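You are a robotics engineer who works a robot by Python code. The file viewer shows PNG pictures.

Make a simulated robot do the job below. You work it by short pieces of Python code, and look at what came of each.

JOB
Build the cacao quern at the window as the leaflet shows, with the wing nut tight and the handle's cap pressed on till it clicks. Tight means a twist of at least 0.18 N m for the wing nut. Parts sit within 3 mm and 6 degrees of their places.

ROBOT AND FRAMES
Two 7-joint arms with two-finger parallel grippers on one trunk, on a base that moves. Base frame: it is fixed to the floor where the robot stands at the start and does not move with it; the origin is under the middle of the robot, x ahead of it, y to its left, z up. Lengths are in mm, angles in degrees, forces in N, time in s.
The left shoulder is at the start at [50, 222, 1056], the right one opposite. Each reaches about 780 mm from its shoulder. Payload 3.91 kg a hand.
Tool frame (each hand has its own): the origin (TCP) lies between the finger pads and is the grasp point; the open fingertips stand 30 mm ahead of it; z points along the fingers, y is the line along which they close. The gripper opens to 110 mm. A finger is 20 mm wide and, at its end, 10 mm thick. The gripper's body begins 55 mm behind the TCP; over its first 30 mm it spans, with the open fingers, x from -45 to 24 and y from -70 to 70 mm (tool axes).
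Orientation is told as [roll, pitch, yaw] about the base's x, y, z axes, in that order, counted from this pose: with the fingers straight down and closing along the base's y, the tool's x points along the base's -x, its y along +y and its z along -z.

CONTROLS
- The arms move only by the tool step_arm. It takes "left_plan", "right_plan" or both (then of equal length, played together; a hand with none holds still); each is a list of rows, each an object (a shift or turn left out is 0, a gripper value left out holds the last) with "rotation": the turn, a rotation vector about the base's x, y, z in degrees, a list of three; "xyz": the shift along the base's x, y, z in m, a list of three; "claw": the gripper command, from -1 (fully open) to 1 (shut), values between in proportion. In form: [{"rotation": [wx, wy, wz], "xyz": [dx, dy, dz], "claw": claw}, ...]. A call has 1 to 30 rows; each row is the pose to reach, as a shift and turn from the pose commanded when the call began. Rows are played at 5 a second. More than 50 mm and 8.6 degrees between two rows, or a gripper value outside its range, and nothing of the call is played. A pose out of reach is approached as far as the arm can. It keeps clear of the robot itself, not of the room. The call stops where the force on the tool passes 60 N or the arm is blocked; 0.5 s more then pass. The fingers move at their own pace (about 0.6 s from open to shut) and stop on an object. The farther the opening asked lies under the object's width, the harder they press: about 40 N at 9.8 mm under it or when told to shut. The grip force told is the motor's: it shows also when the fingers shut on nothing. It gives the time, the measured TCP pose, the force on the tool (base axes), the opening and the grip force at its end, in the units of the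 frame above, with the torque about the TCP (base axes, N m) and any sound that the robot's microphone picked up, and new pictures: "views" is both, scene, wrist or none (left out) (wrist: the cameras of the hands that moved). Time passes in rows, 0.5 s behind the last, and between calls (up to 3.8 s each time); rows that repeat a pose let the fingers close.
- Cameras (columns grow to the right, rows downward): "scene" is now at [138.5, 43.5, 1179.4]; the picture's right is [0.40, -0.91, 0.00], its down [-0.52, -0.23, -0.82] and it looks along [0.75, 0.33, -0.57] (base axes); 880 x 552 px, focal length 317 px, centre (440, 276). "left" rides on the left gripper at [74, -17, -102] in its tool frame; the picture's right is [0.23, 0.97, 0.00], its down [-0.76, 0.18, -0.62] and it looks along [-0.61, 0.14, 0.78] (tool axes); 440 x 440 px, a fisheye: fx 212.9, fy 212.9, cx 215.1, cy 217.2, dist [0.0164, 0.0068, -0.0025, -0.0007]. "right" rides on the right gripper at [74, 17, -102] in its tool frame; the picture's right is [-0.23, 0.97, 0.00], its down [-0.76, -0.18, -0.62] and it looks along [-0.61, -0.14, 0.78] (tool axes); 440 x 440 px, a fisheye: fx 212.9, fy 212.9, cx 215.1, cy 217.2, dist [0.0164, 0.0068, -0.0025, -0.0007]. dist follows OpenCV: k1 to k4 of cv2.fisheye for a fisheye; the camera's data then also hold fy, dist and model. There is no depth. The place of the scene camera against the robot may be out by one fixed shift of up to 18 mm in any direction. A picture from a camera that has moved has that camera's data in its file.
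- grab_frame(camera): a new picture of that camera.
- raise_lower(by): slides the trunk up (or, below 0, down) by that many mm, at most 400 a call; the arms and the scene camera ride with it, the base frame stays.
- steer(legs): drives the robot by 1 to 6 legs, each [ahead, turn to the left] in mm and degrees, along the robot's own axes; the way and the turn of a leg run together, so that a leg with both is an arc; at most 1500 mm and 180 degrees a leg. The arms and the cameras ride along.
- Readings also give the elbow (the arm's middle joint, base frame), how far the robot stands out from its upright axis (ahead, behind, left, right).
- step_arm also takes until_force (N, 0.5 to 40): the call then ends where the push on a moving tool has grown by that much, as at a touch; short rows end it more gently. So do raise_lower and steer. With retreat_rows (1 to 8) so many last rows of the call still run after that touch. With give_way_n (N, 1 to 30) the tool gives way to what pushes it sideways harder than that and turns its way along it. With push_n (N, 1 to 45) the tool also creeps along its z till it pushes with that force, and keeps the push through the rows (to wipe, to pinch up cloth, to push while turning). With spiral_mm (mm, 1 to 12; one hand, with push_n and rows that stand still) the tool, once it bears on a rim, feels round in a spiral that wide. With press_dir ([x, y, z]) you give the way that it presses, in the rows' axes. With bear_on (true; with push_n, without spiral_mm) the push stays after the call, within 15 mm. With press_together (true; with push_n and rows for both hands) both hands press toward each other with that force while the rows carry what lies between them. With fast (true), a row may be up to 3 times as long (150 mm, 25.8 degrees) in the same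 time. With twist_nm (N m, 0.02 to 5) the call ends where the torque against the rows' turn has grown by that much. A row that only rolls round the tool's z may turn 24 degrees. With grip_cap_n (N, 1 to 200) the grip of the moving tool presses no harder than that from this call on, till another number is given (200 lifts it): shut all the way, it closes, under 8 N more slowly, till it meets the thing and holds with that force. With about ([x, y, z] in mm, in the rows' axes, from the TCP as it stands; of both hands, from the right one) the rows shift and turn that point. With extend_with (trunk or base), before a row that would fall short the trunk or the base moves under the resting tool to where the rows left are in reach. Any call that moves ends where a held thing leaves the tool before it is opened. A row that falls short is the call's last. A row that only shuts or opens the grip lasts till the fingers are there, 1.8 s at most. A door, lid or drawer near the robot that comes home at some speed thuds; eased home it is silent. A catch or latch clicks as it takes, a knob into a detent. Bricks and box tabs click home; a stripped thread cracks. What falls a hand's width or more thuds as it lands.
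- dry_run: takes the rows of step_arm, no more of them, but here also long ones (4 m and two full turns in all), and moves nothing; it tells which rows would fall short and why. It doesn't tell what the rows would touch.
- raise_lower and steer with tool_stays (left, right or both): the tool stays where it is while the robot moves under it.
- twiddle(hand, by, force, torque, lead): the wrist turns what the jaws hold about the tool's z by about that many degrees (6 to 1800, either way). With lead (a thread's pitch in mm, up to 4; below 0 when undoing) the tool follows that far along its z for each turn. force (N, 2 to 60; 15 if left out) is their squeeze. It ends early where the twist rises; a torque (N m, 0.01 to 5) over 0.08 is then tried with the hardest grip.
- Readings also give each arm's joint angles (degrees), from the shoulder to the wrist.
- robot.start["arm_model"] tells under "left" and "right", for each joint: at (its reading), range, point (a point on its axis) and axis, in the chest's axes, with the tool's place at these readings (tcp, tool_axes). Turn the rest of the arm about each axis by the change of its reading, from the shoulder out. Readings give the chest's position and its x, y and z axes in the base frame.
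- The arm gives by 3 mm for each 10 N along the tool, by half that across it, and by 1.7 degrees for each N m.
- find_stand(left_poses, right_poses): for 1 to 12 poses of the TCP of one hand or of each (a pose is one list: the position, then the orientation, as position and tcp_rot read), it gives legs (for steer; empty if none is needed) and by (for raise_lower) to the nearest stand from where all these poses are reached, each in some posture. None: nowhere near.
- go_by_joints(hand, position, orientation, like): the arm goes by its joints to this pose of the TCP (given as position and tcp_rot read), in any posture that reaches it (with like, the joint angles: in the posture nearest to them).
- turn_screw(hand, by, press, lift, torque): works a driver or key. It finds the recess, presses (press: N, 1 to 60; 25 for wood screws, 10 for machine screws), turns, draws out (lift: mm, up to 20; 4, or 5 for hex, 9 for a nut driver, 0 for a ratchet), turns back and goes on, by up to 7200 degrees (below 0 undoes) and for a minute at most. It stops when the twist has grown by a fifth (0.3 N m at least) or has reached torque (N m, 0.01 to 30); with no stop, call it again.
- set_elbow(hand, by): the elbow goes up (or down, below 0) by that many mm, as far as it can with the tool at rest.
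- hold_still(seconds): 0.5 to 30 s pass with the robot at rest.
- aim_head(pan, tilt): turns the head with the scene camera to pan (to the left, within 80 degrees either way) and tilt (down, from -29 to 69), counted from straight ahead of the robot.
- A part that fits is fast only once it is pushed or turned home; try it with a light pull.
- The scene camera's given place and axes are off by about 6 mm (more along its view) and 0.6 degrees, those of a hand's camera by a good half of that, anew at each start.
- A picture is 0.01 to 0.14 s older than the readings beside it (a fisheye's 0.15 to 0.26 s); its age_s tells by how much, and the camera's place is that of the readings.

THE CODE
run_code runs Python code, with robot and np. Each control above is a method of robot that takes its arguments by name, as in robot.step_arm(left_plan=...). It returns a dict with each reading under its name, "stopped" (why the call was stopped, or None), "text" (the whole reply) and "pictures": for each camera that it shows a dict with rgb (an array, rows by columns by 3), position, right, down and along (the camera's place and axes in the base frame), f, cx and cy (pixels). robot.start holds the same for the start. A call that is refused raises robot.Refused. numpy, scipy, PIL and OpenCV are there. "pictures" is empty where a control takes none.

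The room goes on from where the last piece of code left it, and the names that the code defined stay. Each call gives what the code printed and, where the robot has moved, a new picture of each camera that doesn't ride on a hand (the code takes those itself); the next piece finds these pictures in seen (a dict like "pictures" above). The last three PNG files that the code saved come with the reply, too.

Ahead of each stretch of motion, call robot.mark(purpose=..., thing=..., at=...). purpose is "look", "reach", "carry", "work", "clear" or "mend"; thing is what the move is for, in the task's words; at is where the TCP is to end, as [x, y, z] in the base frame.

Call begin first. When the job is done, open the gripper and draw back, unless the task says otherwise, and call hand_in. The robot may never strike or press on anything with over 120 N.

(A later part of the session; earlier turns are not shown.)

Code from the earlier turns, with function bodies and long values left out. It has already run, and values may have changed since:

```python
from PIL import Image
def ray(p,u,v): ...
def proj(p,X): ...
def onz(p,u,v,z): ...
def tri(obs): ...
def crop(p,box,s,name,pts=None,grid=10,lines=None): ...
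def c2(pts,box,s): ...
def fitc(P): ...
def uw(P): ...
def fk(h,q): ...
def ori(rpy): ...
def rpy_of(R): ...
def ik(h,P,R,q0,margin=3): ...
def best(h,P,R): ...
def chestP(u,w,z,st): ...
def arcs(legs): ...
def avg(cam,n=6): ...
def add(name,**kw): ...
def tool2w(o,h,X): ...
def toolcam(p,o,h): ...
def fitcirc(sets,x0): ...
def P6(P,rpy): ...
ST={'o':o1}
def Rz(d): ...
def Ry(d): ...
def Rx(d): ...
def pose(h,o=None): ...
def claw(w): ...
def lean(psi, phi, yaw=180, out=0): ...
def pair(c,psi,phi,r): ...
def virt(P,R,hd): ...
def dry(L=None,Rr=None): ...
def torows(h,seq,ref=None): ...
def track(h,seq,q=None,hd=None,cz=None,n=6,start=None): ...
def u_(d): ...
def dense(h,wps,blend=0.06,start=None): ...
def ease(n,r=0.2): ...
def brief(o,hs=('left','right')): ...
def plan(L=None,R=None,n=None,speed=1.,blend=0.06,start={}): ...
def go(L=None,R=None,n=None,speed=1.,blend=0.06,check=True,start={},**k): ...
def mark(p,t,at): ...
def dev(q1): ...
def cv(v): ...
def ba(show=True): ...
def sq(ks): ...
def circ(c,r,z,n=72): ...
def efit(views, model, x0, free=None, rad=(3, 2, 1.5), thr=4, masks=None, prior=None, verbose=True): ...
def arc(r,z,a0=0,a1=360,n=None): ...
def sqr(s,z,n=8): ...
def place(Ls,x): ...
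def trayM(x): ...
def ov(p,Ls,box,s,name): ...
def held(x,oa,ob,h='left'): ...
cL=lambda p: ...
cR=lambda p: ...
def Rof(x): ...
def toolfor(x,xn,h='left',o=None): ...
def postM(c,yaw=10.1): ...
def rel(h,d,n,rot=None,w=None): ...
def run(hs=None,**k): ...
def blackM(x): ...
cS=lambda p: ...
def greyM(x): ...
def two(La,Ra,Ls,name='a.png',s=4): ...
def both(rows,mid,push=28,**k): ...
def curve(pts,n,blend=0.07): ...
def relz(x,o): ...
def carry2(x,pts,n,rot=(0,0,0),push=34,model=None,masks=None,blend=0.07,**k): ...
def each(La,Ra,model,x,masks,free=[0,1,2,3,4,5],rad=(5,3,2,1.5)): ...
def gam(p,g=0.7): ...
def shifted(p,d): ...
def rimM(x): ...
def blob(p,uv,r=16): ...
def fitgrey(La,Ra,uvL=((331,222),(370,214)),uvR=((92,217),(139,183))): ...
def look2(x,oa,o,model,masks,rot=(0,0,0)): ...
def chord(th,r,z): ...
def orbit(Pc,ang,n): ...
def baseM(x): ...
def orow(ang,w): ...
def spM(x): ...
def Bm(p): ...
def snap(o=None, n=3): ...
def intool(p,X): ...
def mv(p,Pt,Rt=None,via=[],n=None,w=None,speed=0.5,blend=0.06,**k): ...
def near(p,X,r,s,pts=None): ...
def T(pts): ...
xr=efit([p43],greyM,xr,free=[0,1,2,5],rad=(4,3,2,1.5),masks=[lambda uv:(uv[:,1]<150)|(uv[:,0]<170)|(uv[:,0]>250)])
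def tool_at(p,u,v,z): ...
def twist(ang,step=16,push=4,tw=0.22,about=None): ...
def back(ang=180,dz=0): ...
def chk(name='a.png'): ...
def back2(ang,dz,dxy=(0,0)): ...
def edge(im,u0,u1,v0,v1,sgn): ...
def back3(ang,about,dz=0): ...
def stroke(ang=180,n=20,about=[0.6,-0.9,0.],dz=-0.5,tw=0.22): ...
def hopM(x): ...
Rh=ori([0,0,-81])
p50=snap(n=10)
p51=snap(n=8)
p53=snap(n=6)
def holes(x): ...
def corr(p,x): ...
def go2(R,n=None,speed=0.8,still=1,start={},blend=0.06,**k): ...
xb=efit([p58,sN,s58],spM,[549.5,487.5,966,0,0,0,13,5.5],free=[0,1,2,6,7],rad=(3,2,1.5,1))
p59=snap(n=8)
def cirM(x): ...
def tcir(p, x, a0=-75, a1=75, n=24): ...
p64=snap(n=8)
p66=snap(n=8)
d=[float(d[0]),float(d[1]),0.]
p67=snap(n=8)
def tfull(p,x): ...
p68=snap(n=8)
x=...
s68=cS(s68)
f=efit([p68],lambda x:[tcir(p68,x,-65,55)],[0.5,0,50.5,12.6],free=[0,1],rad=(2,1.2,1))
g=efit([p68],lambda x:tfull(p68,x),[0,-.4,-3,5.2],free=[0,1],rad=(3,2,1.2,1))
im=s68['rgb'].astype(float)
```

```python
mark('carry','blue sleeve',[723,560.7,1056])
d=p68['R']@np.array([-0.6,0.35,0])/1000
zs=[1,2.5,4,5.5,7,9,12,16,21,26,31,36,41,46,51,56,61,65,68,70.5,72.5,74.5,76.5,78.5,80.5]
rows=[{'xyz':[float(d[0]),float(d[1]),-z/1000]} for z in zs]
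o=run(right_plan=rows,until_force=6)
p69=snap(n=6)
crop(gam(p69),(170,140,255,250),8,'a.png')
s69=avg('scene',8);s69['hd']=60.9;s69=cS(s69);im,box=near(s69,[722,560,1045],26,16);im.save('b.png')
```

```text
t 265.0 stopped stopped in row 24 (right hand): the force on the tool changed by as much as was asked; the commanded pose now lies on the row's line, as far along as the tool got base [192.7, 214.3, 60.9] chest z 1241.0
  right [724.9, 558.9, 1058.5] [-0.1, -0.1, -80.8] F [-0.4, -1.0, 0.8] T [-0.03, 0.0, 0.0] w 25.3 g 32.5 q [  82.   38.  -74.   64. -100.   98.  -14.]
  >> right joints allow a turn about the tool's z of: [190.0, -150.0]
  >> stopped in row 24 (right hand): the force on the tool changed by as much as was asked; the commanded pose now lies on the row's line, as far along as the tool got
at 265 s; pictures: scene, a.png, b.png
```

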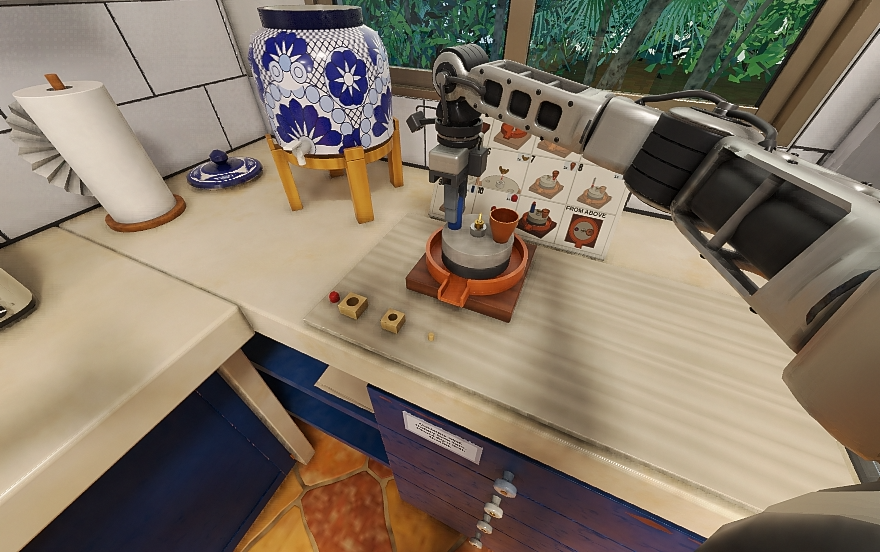

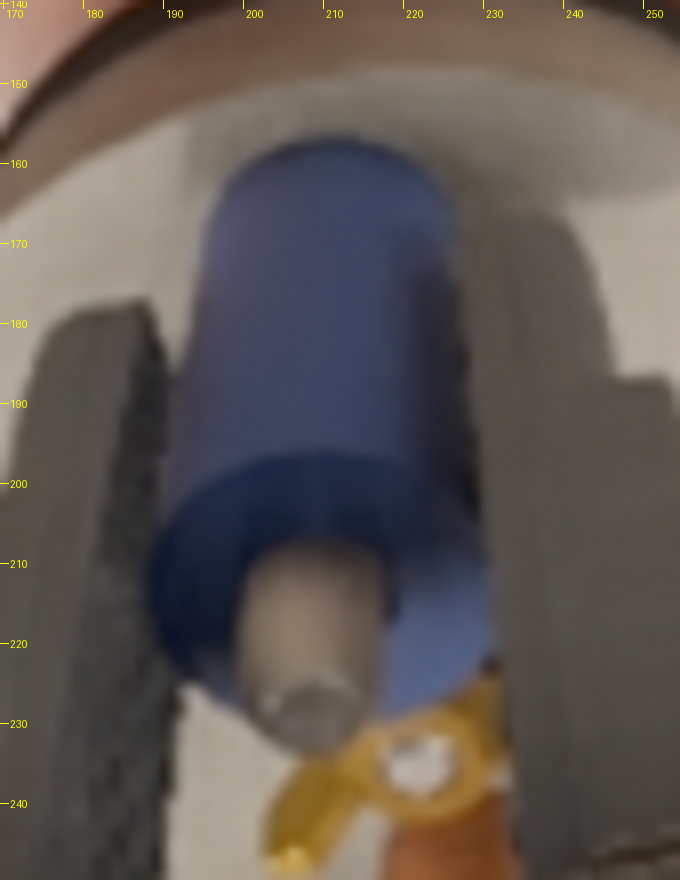

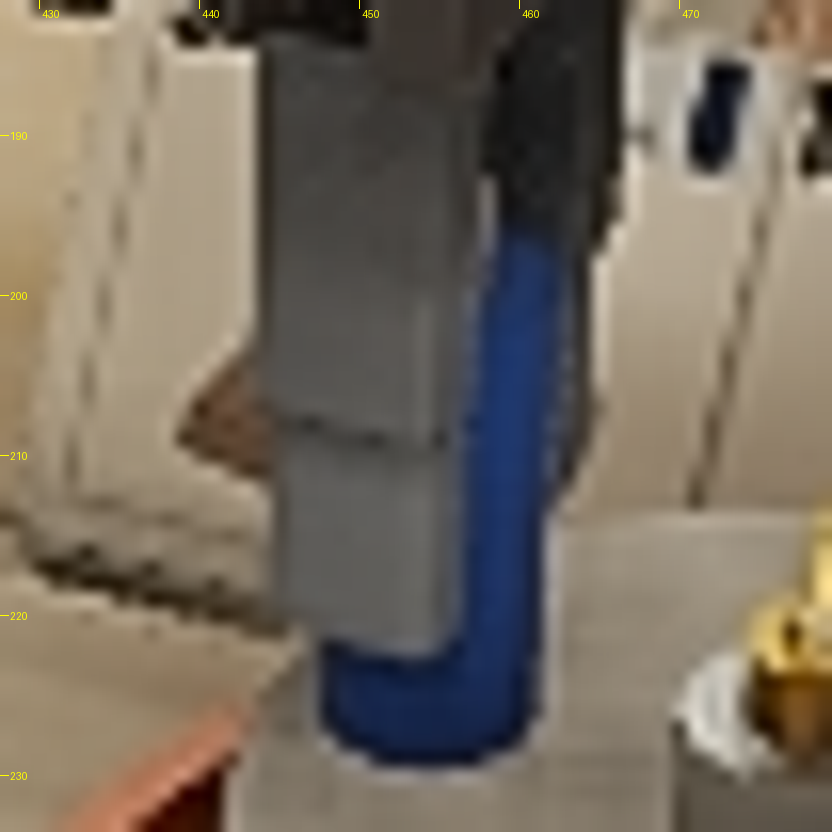

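```python
Lp=cL(avg('left',8))
ims=[]
for q,r,sc in ((s69,10,20),(Lp,10,20),(p50,14,14),(p53,14,14),(p51,18,11),(p59,14,14)):
    im,box=near(gam(q) if 'dist' in q and q.get('dist') is not None else q,[518,682,920],r,sc);ims.append(im);print(box,np.round(q['position']))
W=Image.new('RGB',(1200,800))
for i,m in enumerate(ims): W.paste(m,(400*(i%3),400*(i//3)))
W.save('a.png')
crop(s69,(455,170,620,262),7,'b.png')
```

```text
(np.int64(323), np.int64(287), np.int64(343), np.int64(307)) [ 304.  304. 1338.]
(np.int64(375), np.int64(124), np.int64(395), np.int64(144)) [ 152.  718. 1234.]
(np.int64(185), np.int64(93), np.int64(213), np.int64(121)) [ 535.  715. 1124.]
(np.int64(189), np.int64(91), np.int64(217), np.int64(119)) [ 530.  712. 1130.]
(np.int64(183), np.int64(92), np.int64(219), np.int64(128)) [ 529.  710. 1087.]
(np.int64(156), np.int64(3), np.int64(184), np.int64(31)) [ 546.  636. 1088.]
at 265 s; pictures: a.png, b.png
```

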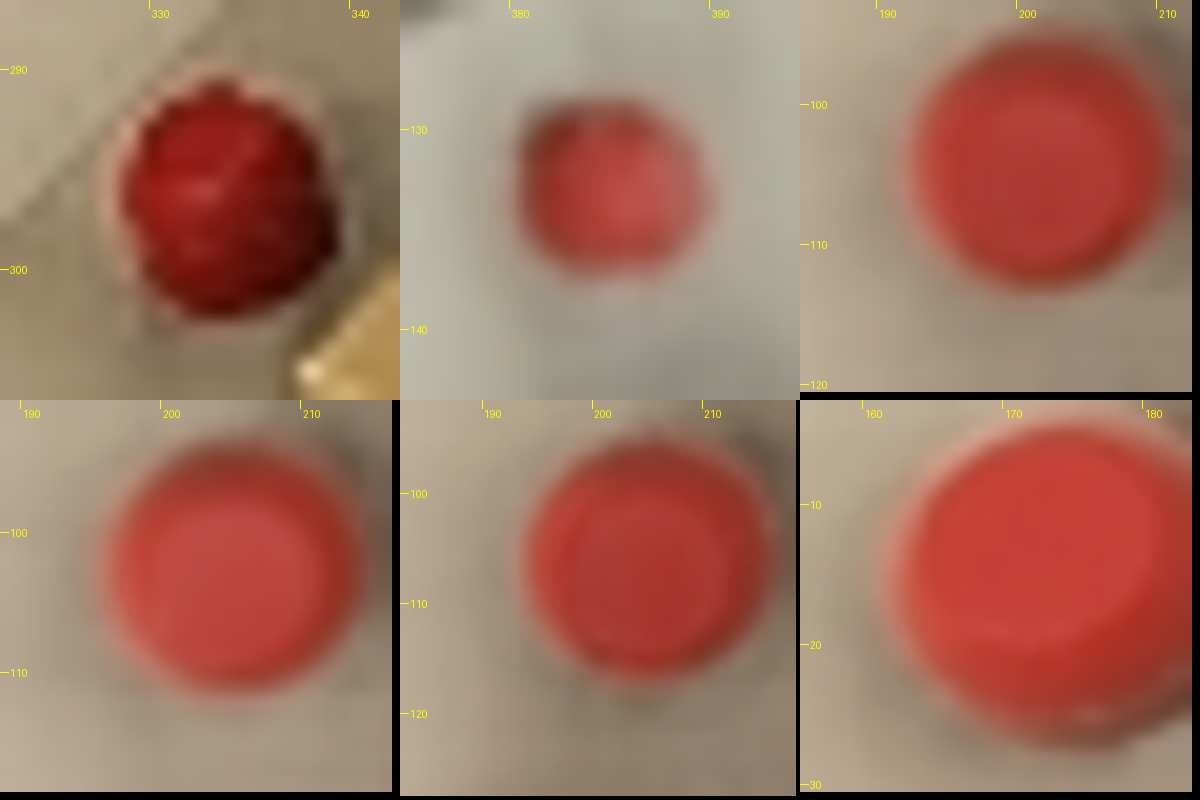

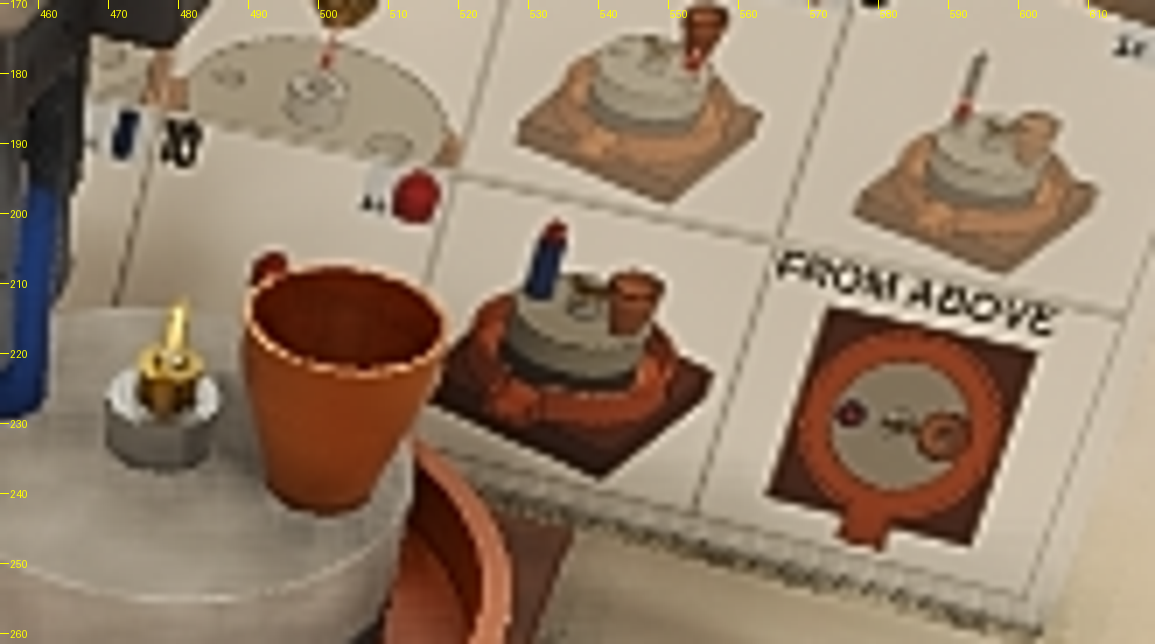

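```python
Tc=tri([(p53,205.4,103),(p51,205.2,107),(p59,172.7,12.5),(s69,332.3,294)]);print(Tc)
C0=Tc[0]
mark('clear','blue sleeve',[724.5,559,1114])
o=run(right_plan=[{'claw':claw(44)},{'xyz':[0,0,0.018]},{'xyz':[0,0,0.042]},{'xyz':[0,0,0.056]}]);ST['w_right']=44
mark('reach',"handle's cap",[C0[0],C0[1],978])
o=go2([(np.array([690,580,1116.]),Rh,44),(np.array([545,667,1040.]),Rh,40),(np.array([C0[0],C0[1],978.]),Rh,38)],still=2)
p70=snap(n=8)
im,box=near(gam(p70),C0-[0,0,6],24,18);im.save('a.png')
s70=avg('scene',8);s70['hd']=60.9;s70=cS(s70);im,box=near(s70,[726,535,1035],45,10);im.save('b.png')
print(p70['P'],intool(p70,C0))
```

```text
(array([520.8, 684.5, 923.7]), [array([-0. , -0.7]), array([-0.8,  0.5]), array([0.2, 0.1]), array([ 0.3, -0.1])])
t 266.5 stopped None base [192.7, 214.3, 60.9] chest z 1241.1
  right [724.5, 559.3, 1114.4] [-0.1, 0.0, -80.8] F [-0.4, 0.0, 0.4] T [-0.01, -0.01, -0.01] w 44.1 g 0.1 q [ 88.  38. -72.  63. -99. 104. -14.]
  >> right joints allow a turn about the tool's z of: [190.0, -150.0]
t 269.4 stopped None base [192.7, 214.3, 60.9] chest z 1241.1
  right [521.1, 683.0, 978.8] [-0.1, 0.3, -80.9] F [0.4, -0.8, -0.8] T [0.0, 0.0, 0.02] w 38.1 g 0.0 q [  78.    5.  -79.   47. -105.   88.    3.]
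  >> right joints allow a turn about the tool's z of: [170.0, -170.0]
[521.18396719 683.90744395 978.88166962] [ 0.41 -0.08 55.18]
at 269 s; pictures: scene, a.png, b.png
```

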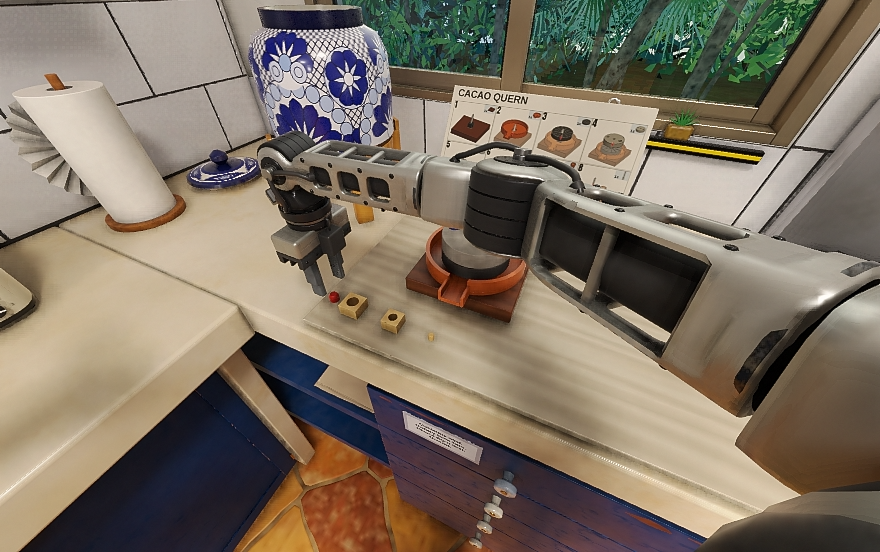

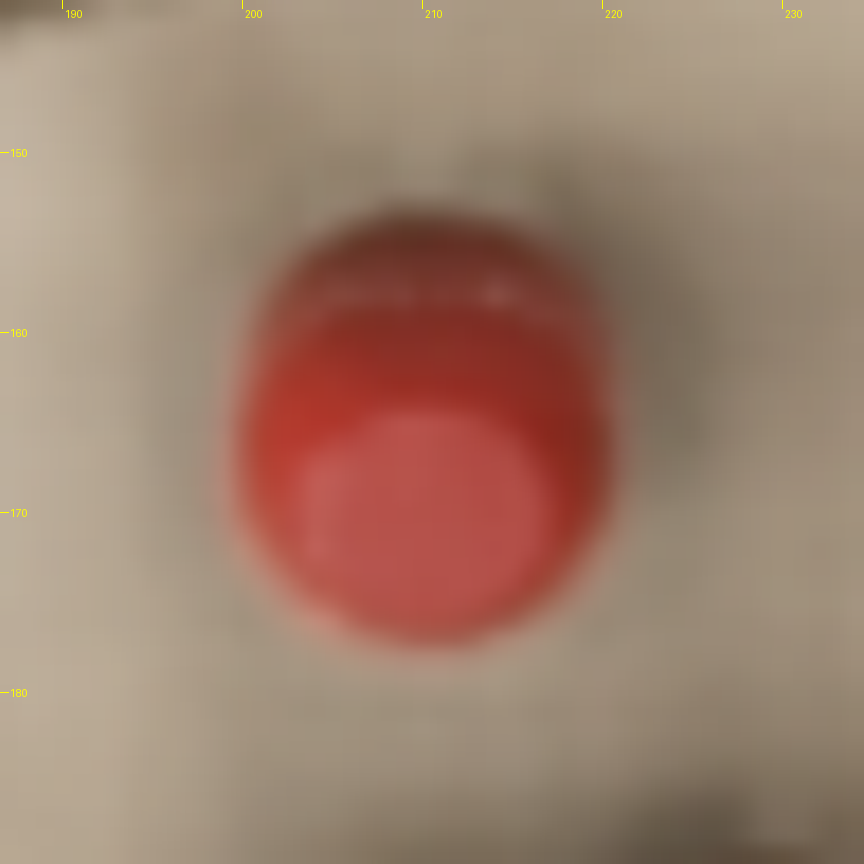

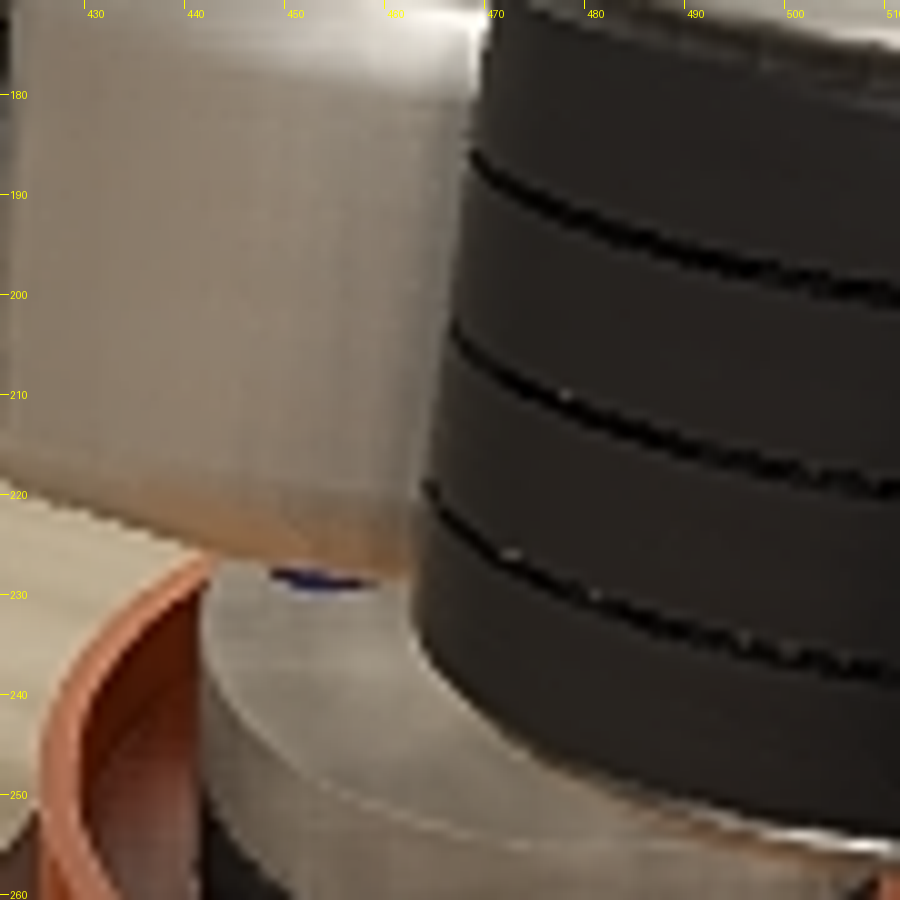

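```python
zb=p70['P'][2]-912.8
f=efit([p70],lambda x:[tcir(p70,x,-70,70)],[0,-.5,zb,8.7],free=[0,1,3],rad=(3,2,1.2,1))
print([ (z,tool_at(p70,210.1,170.3,z).round(1)) for z in (48,50,52,54)])
print([ (z,tool_at(p70,210.1,158.4,z).round(1)) for z in (54,56,58,60)], np.linalg.norm(tool_at(p70,199.4,167,57)-tool_at(p70,220.9,167,57)))
print(tri([(p70,210.1,170.3),(p59,172.7,12.5),(p51,205.2,107)]))
d=p70['R']@np.array([f[0],f[1]+0.4,0]);Pt=p70['P']+d;Pt[2]=946
mark('reach',"handle's cap",Pt)
o=go2([(Pt,Rh,32)],n=5,start={'right':(p70['P'],p70['R'])},still=2)
p71=snap(n=8)
zb=p71['P'][2]-912.8
f=efit([p71],lambda x:[tcir(p71,x,-70,70)],[0,-.5,zb,8.7],free=[0,1],rad=(4,3,2,1.2,1))
im,box=near(gam(p71),C0-[0,0,6],32,14,pts=proj(p71,tcir(p71,f)));im.save('a.png')
s71=avg('scene',8);s71['hd']=60.9;s71=cS(s71);im,box=near(s71,C0,22,18);im.save('b.png');print(p71['P'])
```

```text
fit [ 1.55 -0.56 66.08  8.72] n [24] mad 0.03
[(48, array([ 3.2, -0.2, 48. ])), (50, array([ 2.2, -0.5, 50. ])), (52, array([ 1.3, -0.7, 52. ])), (54, array([ 0.4, -1. , 54. ]))]
[(54, array([10.4,  1.5, 54. ])), (56, array([ 9.5,  1.2, 56. ])), (58, array([ 8.7,  1. , 58. ])), (60, array([ 7.9,  0.8, 60. ]))] 17.24216497646545
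(array([520.7, 684.5, 924.5]), [array([ 1. , -0.5]), array([-0.2, -0.2]), array([-0.9,  0.7])])
t 271.3 stopped None base [192.7, 214.3, 60.9] chest z 1241.1
  right [520.5, 685.8, 943.9] [0.1, -0.3, -81.1] F [-0.1, 0.3, 0.4] T [-0.01, 0.0, 0.0] w 31.5 g 0.1 q [  75.    3.  -81.   42. -106.   85.    1.]
  >> right joints allow a turn about the tool's z of: [170.0, -170.0]
fit [-0.35  0.68 31.99  8.7 ] n [22] mad 0.23
[520.59824172 686.72107982 944.78714967]
at 271 s; pictures: scene, a.png, b.png
```

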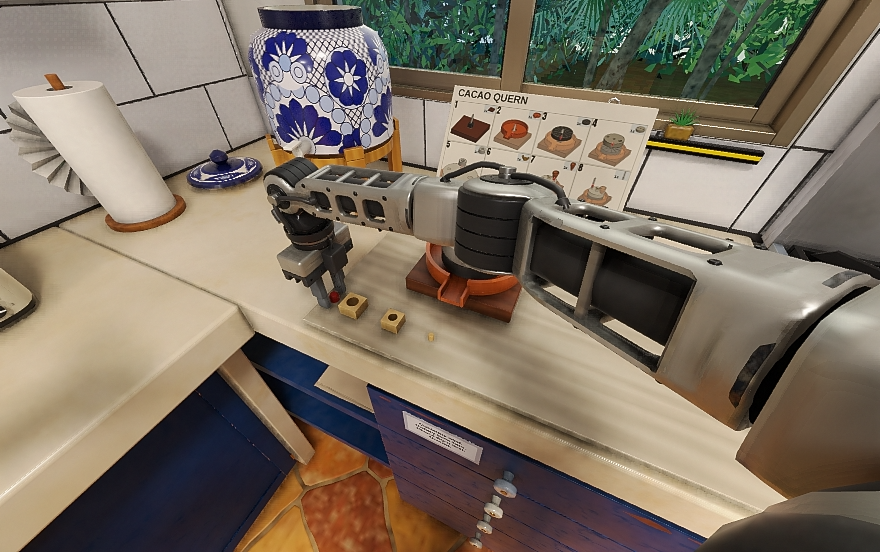

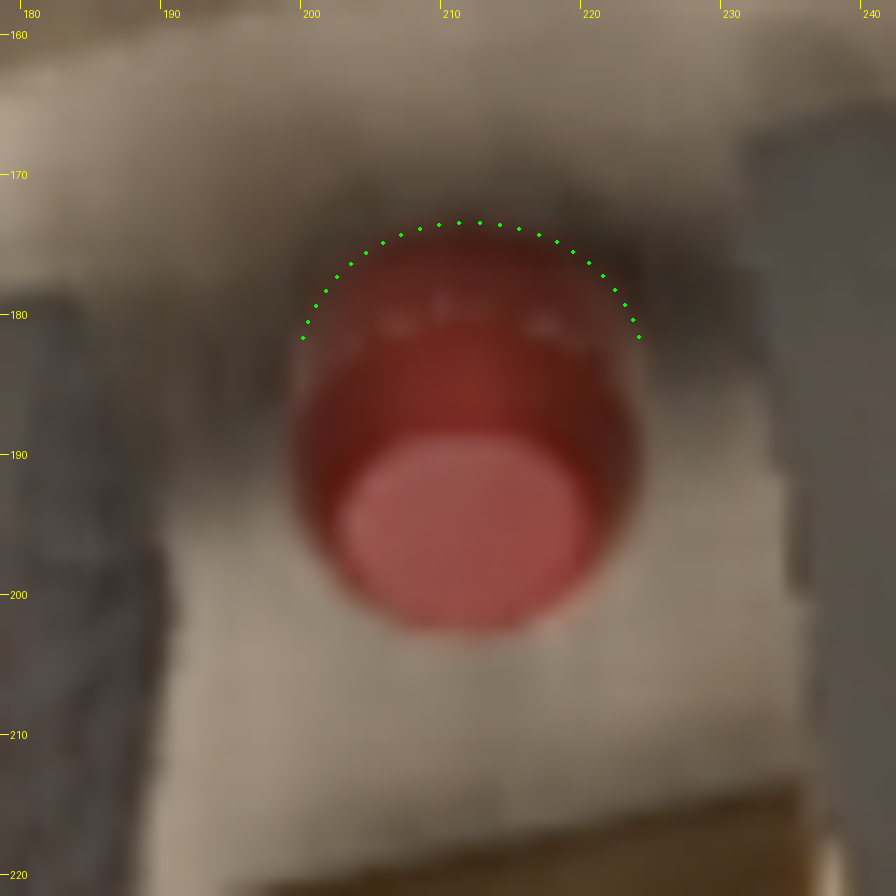

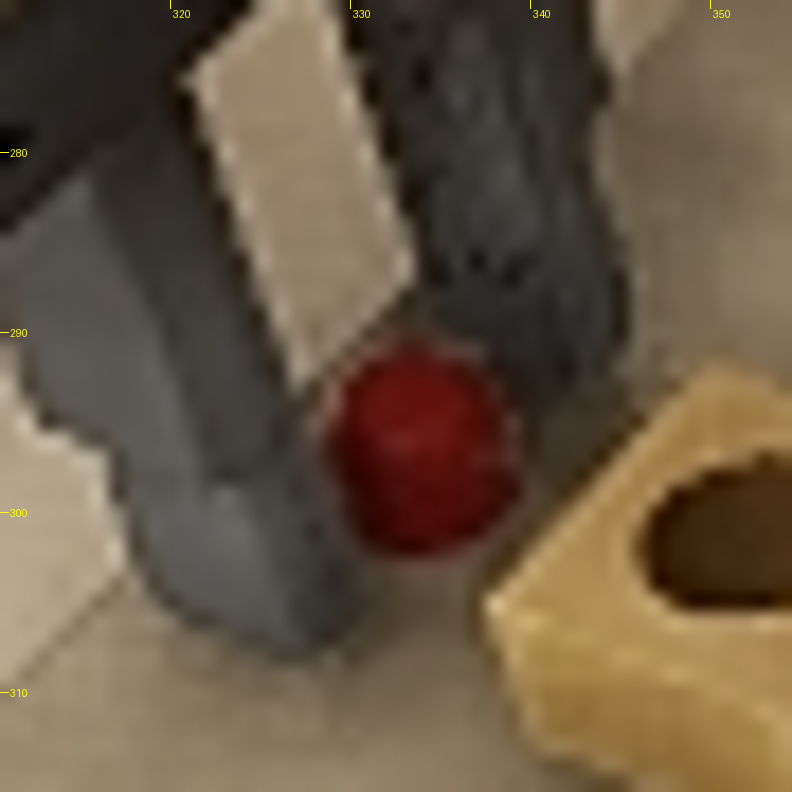

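```python
d=p71['R']@np.array([-0.3,1.0,0])/1000;d=[float(d[0]),float(d[1]),0.0003]
o=run(right_plan=[{'xyz':d,'claw':claw(24)},{'xyz':d,'claw':1.0},{'xyz':d,'claw':1.0}]);ST['w_right']=0
p72=snap(n=8)
crop(gam(p72),(180,160,244,224),14,'a.png');print(p72['P'])
```

```text
t 272.2 stopped None base [192.7, 214.3, 60.9] chest z 1241.1
  right [522.2, 685.8, 945.4] [0.1, -0.3, -81.1] F [-0.3, 0.8, -0.3] T [0.01, 0.02, -0.01] w 16.5 g 40.0 q [  75.    3.  -81.   42. -106.   85.    1.]
  >> right joints allow a turn about the tool's z of: [170.0, -170.0]
[522.12802468 686.55526627 946.61513969]
at 272 s; pictures: scene, a.png
```

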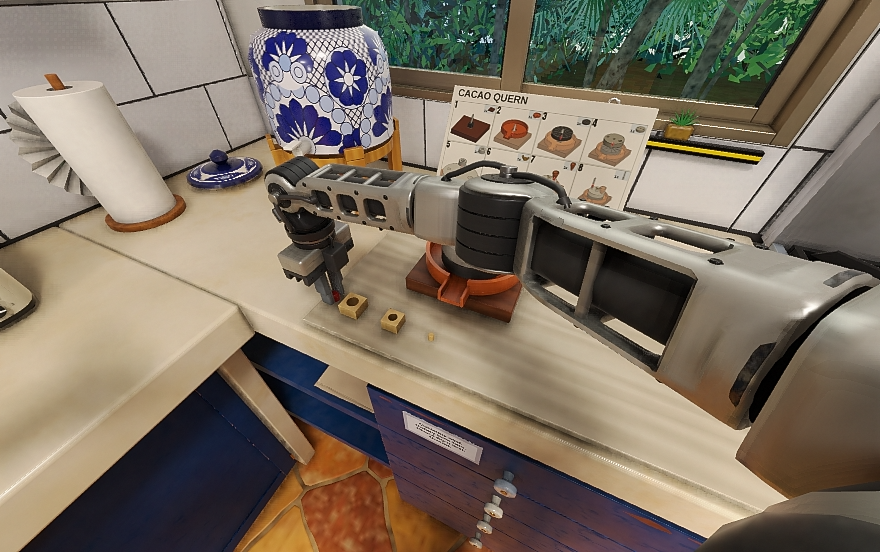

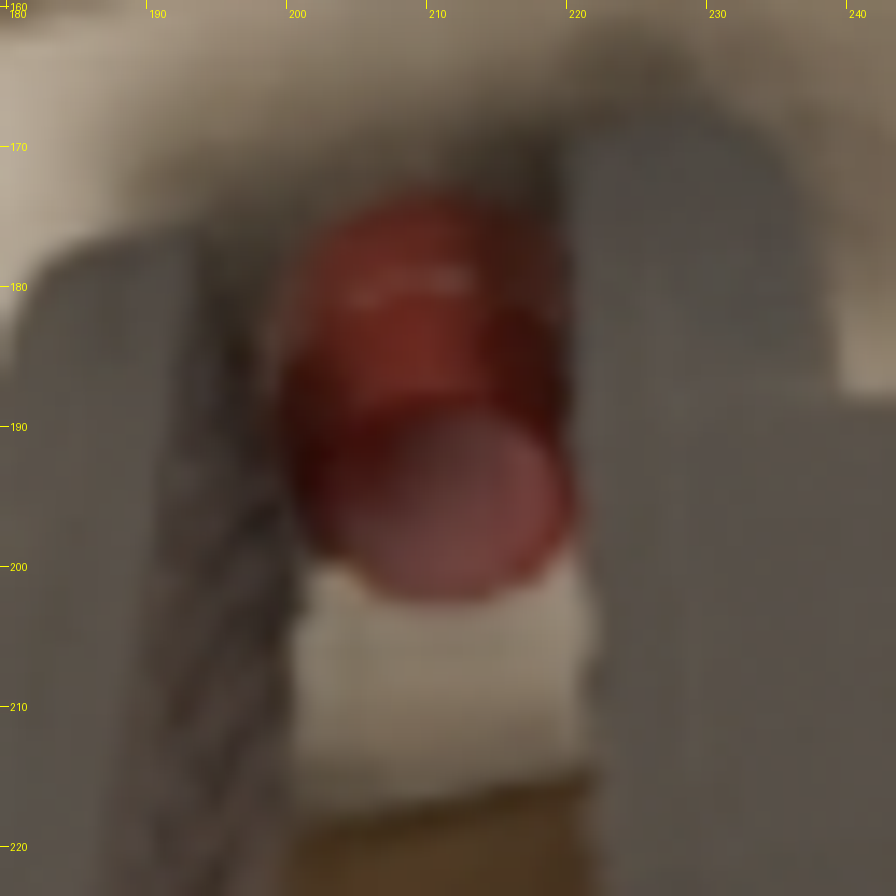

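```python
mark('carry',"handle's cap",[723.3,560.2,1128])
o=go2([(np.array([523,684,1020.]),Rh,None),(np.array([600,635,1115.]),Rh,None),(np.array([700,572,1136.]),Rh,None),(np.array([723.3,560.2,1128.]),Rh,None)],speed=0.8,still=2,start={'right':(p72['P'],p72['R'])})
p73=snap(n=8)
x=efit([p73],greyM,xr,free=[0,1,2,5],rad=(3,2,1.5),masks=[lambda uv:~((uv[:,0]>165)&(uv[:,0]<260)&(uv[:,1]>133))&(uv[:,1]<235)])
print(p73['P'])
crop(gam(p73),(180,122,245,210),11,'a.png')
s73=avg('scene',8);s73['hd']=60.9;s73=cS(s73);im,box=near(s73,[722,560,1070],28,16);im.save('b.png')
```

```text
t 275.1 stopped None base [192.7, 214.3, 60.9] chest z 1241.1
  right [720.7, 559.5, 1128.8] [0.2, -0.1, -81.1] F [-0.2, -0.2, -0.6] T [0.02, 0.02, -0.01] w 16.5 g 40.3 q [ 90.  37. -74.  63. -98. 105. -13.]
  >> right joints allow a turn about the tool's z of: [190.0, -150.0]
fit [ 730.88  513.78 1006.59    0.      0.    103.33   64.37    6.38   10.32   42.84    7.62   46.91] n [39] mad 0.24
[ 721.34106076  559.03653476 1128.6282496 ]
at 275 s; pictures: scene, a.png, b.png
```

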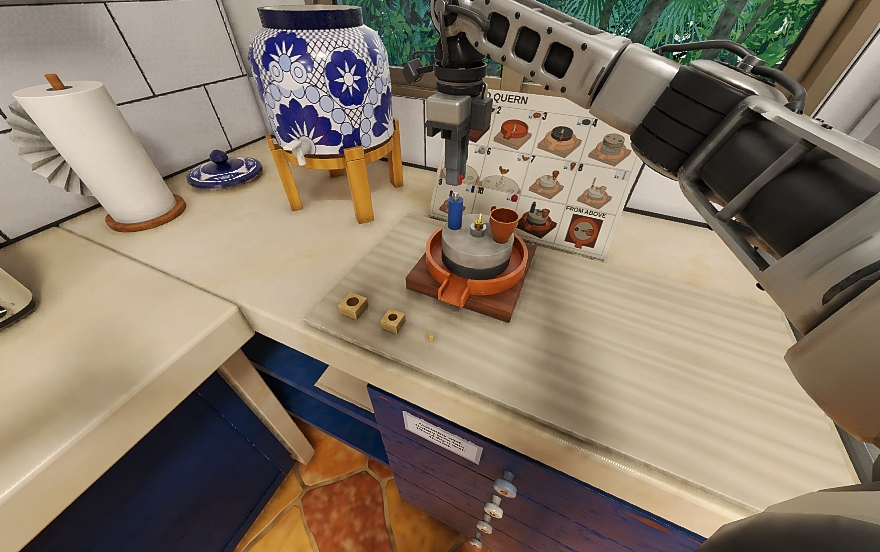

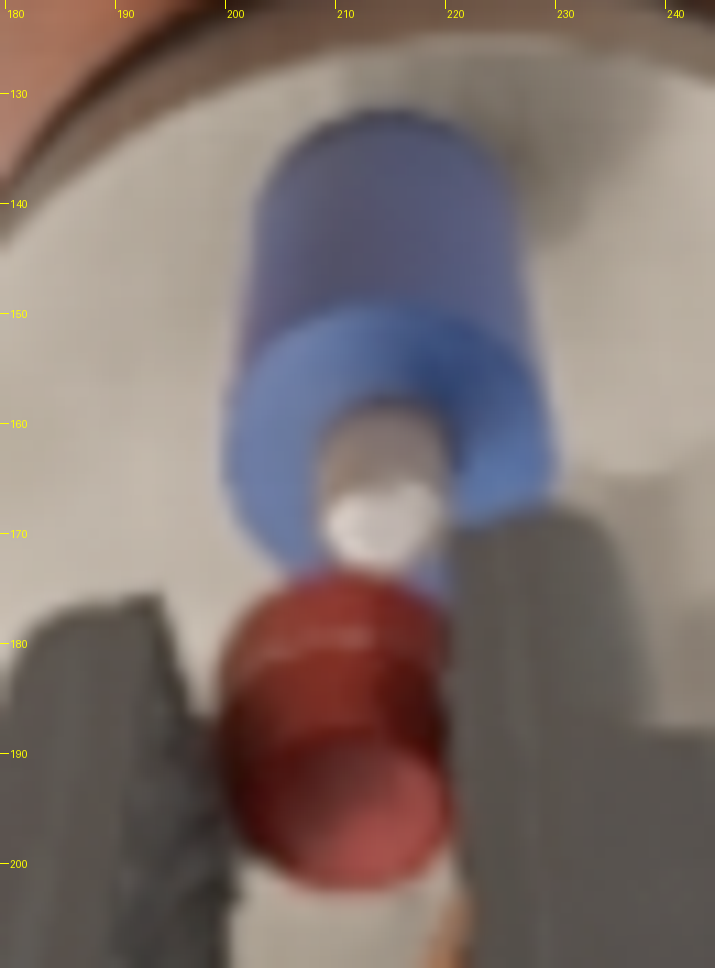

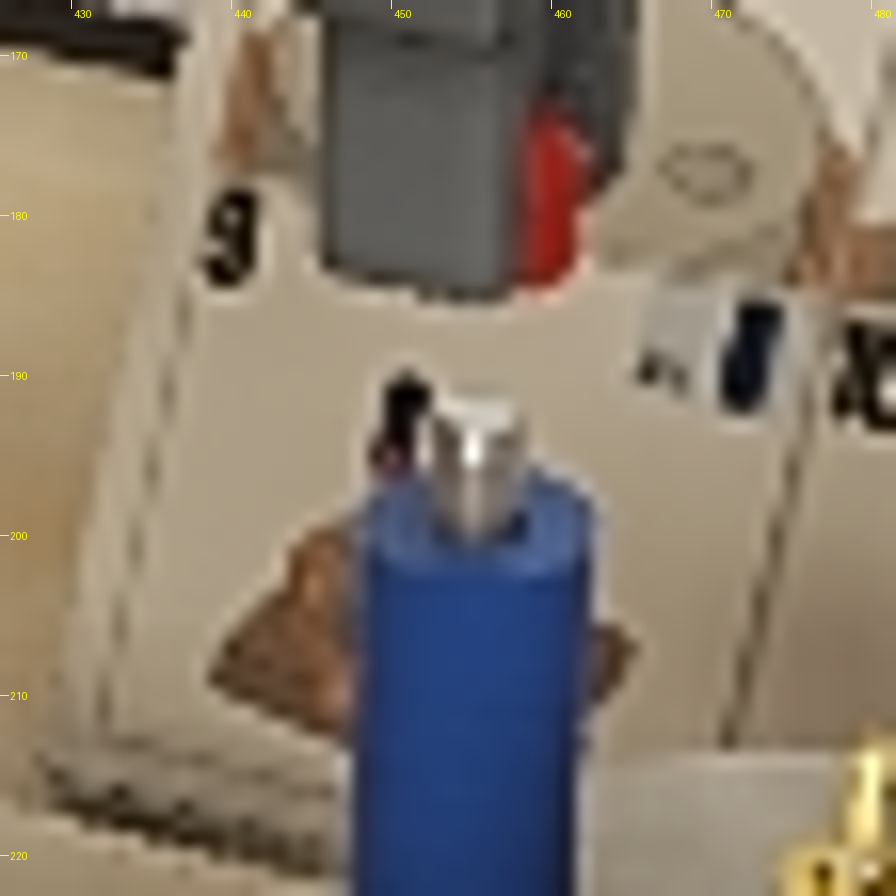

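```python
p73=snap(n=12)
zs0=122.0
fb=efit([p73],lambda x:[tcir(p73,x,-65,65)],[1,2,zs0,12.6],free=[0,1],rad=(2,1.2,1))
ft=efit([p73],lambda x:[tcir(p73,x,-150,-60,20),tcir(p73,x,-50,95,30)],[1,2,zs0-53.3,12.6],free=[0,1],rad=(2,1.2,1))
print([(z,tool_at(p73,214.2,169.0,z).round(2)) for z in (53,54,55,56)])
fp=efit([p73],lambda x:[tcir(p73,x,-110,70,24)],[1,2,54.5,3.8],free=[0,1,3],rad=(1.5,1))
fc=efit([p73],lambda x:[tcir(p73,x,-85,35)],[-.3,-.3,32.5,8.7],free=[0,1],rad=(2,1.2,1))
fd=efit([p73],lambda x:[tcir(p73,x,100,220)],[-.3,-.3,18,5.6],free=[0,1],rad=(2,1.2,1))
print(tool_at(p73,211,195.3,18),tool_at(p72,211,195.3,18),tool_at(p71,211.7,195.7,17.5))
crop(gam(p73),(190,125,240,210),11,'a.png',pts=proj(p73,np.vstack([tcir(p73,fb),tcir(p73,ft,-180,180,40),tcir(p73,fp,-180,180,16),tcir(p73,fc),tcir(p73,fd,-180,180,20)])))
```

```text
fit [ -0.05   2.87 122.    12.6 ] n [24] mad 0.02
fit [-0.54  2.32 68.7  12.6 ] n [37] mad 0.24
[(53, array([ 1.2 ,  2.55, 53.  ])), (54, array([ 0.73,  2.44, 54.  ])), (55, array([ 0.26,  2.33, 55.  ])), (56, array([-0.21,  2.22, 56.  ]))]
fit [-0.33  2.68 54.5   4.21] n [19] mad 0.19
fit [-0.36  0.12 32.5   8.7 ] n [23] mad 0.24
fit [-0.9   0.28 18.    5.6 ] n [21] mad 0.24
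[-0.35127481 -0.02065205 18.        ] [-0.35127481 -0.02065205 18.        ] [-0.44500787  0.43045092 17.5       ]
at 275 s; pictures: a.png
```

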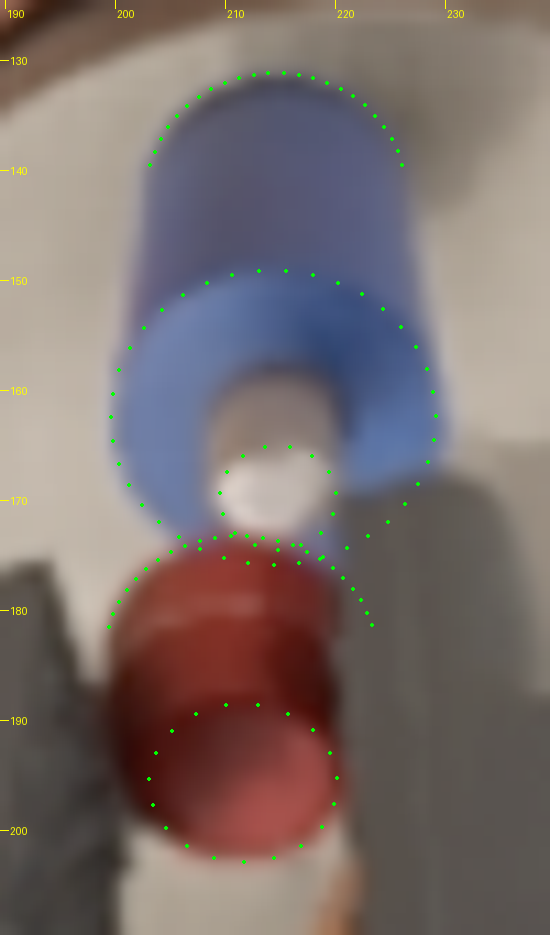

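```python
mark('carry',"handle's cap",[723.5,559.7,1108])
d=p73['R']@np.array([0.4,2.35,0]);d[2]=-20
rows=[{'xyz':[float(a) for a in d*np.array([f,f,g])/1000]} for f,g in((.6,.3),(1,.65),(1,.9),(1,1),(1,1),(1,1))]
o=run(right_plan=rows)
p74=snap(n=12);dz=p73['P'][2]-p74['P'][2];print(dz)
x=efit([p74],greyM,xr,free=[0,1,2],rad=(3,2,1.5),masks=[lambda uv:~((uv[:,0]>165)&(uv[:,0]<260)&(uv[:,1]>138))&(uv[:,1]<235)])
zs1=p74['P'][2]-x[2];print(zs1)
fb2=efit([p74],lambda x:[tcir(p74,x,-65,65)],[-.4,.5,zs1,12.6],free=[0,1],rad=(3,2,1.2,1))
ft2=efit([p74],lambda x:[tcir(p74,x,-110,-60,20),tcir(p74,x,-50,25,30)],[-.9,0,zs1-53.3,12.6],free=[0,1],rad=(3,2,1.2,1))
crop(gam(p74),(185,130,240,210),11,'a.png',pts=proj(p74,np.vstack([tcir(p74,fb2),tcir(p74,ft2,-180,180,40)])))
s74=avg('scene',8);s74['hd']=60.9;s74=cS(s74);im,box=near(s74,[722,560,1070],22,20);im.save('b.png')
```

```text
t 276.4 stopped None base [192.7, 214.3, 60.9] chest z 1241.1
  right [723.3, 559.9, 1107.2] [0.2, -0.1, -81.1] F [0.2, 0.2, -0.7] T [-0.02, 0.01, 0.01] w 16.5 g 40.0 q [ 88.  38. -74.  63. -98. 102. -14.]
  >> right joints allow a turn about the tool's z of: [190.0, -150.0]
21.343338478174246
fit [ 729.42  514.14 1006.51    0.      0.     99.1    64.37    6.38   10.32   42.84    7.62   46.91] n [46] mad 0.13
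100.77492661099836
fit [ -0.15  -0.93 100.77  12.6 ] n [24] mad 0.04
fit [-0.83 -1.23 47.47 12.6 ] n [43] mad 0.2
at 276 s; pictures: scene, a.png, b.png
```

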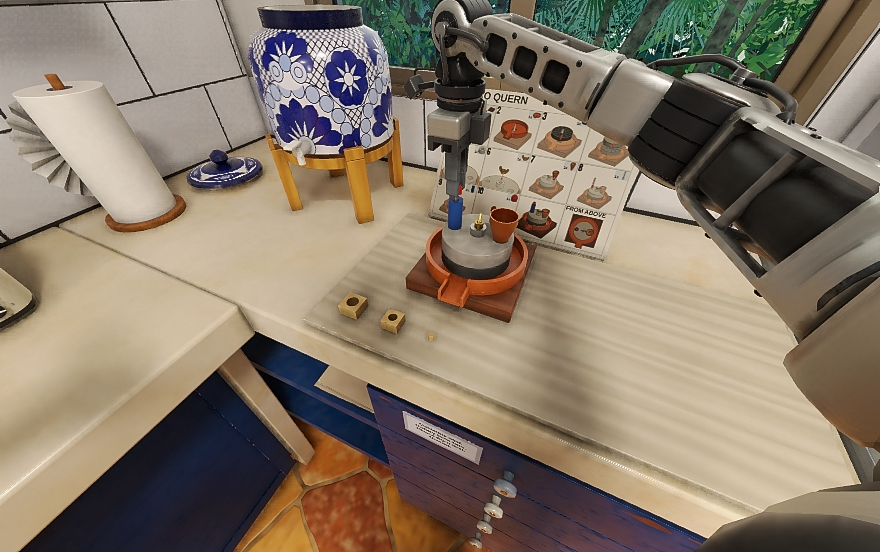

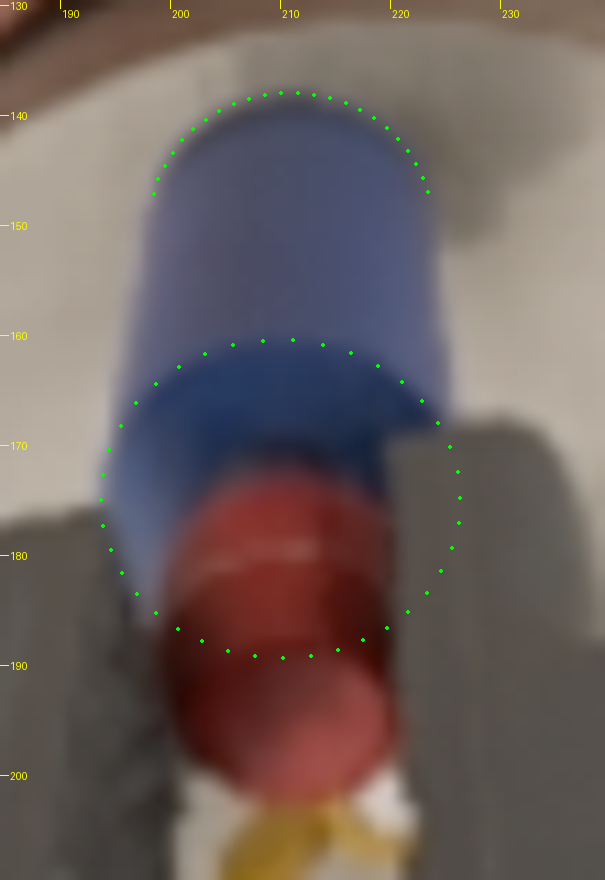

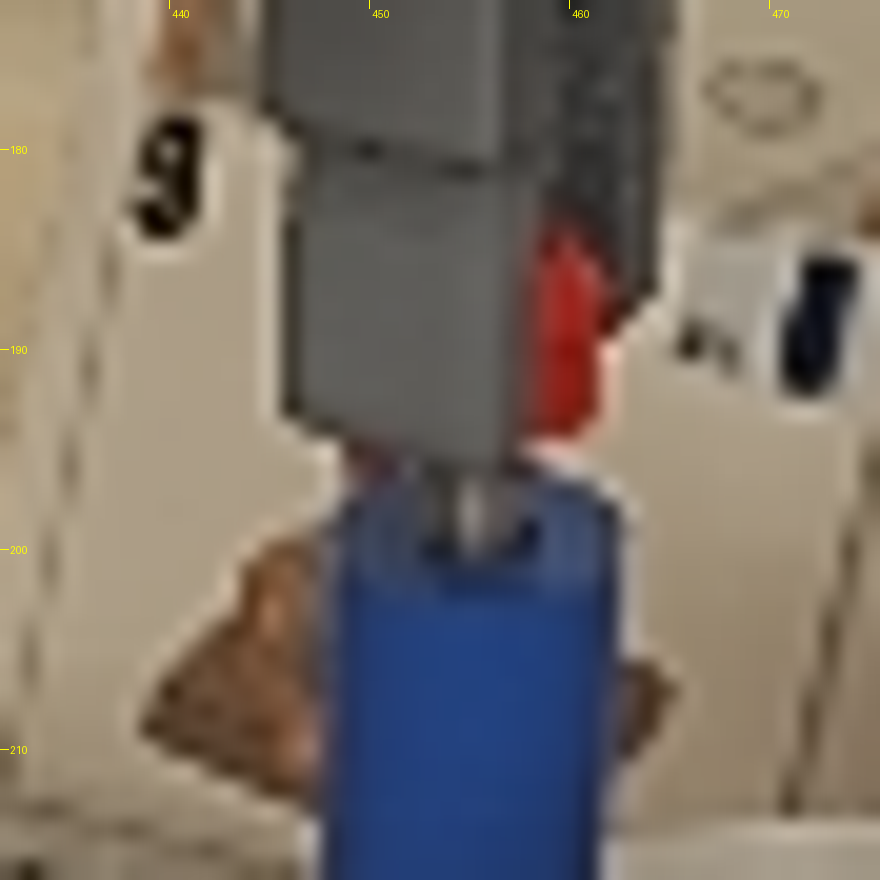

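```python
mark('carry',"handle's cap",[722.2,560.3,1096])
d=p74['R']@np.array([0.7,-1.1,0])/1000
zs=[0,0.5,1.5,3,4.5,6,7.5,9,10.5,12,13.5,15,16.5]
rows=[{'xyz':[float(d[0]),float(d[1]),-z/1000]} for z in zs]
o=run(right_plan=rows,until_force=7)
def capcheck(nm=''):
    p=snap(n=10)
    x=efit([p],greyM,xr,free=[0,1,2],rad=(3,2,1.5),masks=[lambda uv:~((uv[:,0]>165)&(uv[:,0]<260)&(uv[:,1]>139))&(uv[:,1]<235)])
    zs1=p['P'][2]-x[2];print('stone in tool z',zs1,'P',p['P'])
    fb2=efit([p],lambda x:[tcir(p,x,-65,65)],[-.4,0,zs1,12.6],free=[0,1],rad=(3,2,1.2,1))
    ft2=efit([p],lambda x:[tcir(p,x,-70,25,30)],[-.9,0,zs1-53.3,12.6],free=[0,1],rad=(3,2,1.2,1))
    fc=efit([p],lambda x:[tcir(p,x,-85,35)],[-.3,-.3,32.5,8.7],free=[0,1],rad=(2,1.2,1))
    crop(gam(p),(185,135,240,215),11,'a.png')
    s=avg('scene',8);s['hd']=60.9;s=cS(s);im,box=near(s,[722,560,1070],22,20);im.save('b.png')
    return p,s
p75,s75=capcheck()
```

```text
t 279.4 stopped stopped in row 12 (right hand): the force on the tool changed by as much as was asked; the commanded pose now lies on the row's line, as far along as the tool got base [192.7, 214.3, 60.9] chest z 1241.0
  right [723.2, 561.2, 1100.5] [0.3, -0.2, -81.1] F [-0.9, -0.6, 1.8] T [-0.09, -0.04, 0.02] w 16.5 g 40.1 q [ 87.  37. -74.  63. -99. 102. -14.]
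  >> right joints allow a turn about the tool's z of: [190.0, -150.0]
  >> heard: snap
  >> stopped in row 12 (right hand): the force on the tool changed by as much as was asked; the commanded pose now lies on the row's line, as far along as the tool got
fit [ 729.78  513.83 1007.38    0.      0.     99.1    64.37    6.38   10.32   42.84    7.62   46.91] n [43] mad 0.23
stone in tool z 92.89672055122037 P [ 722.98949313  561.47597347 1100.28159045]
fit [-1.8 -0.1 92.9 12.6] n [24] mad 0.21
fit [-2.36 -0.78 39.6  12.6 ] n [27] mad 0.19
fit [-0.03 -0.17 32.5   8.7 ] n [24] mad 0.04
at 279 s; pictures: scene, a.png, b.png
```

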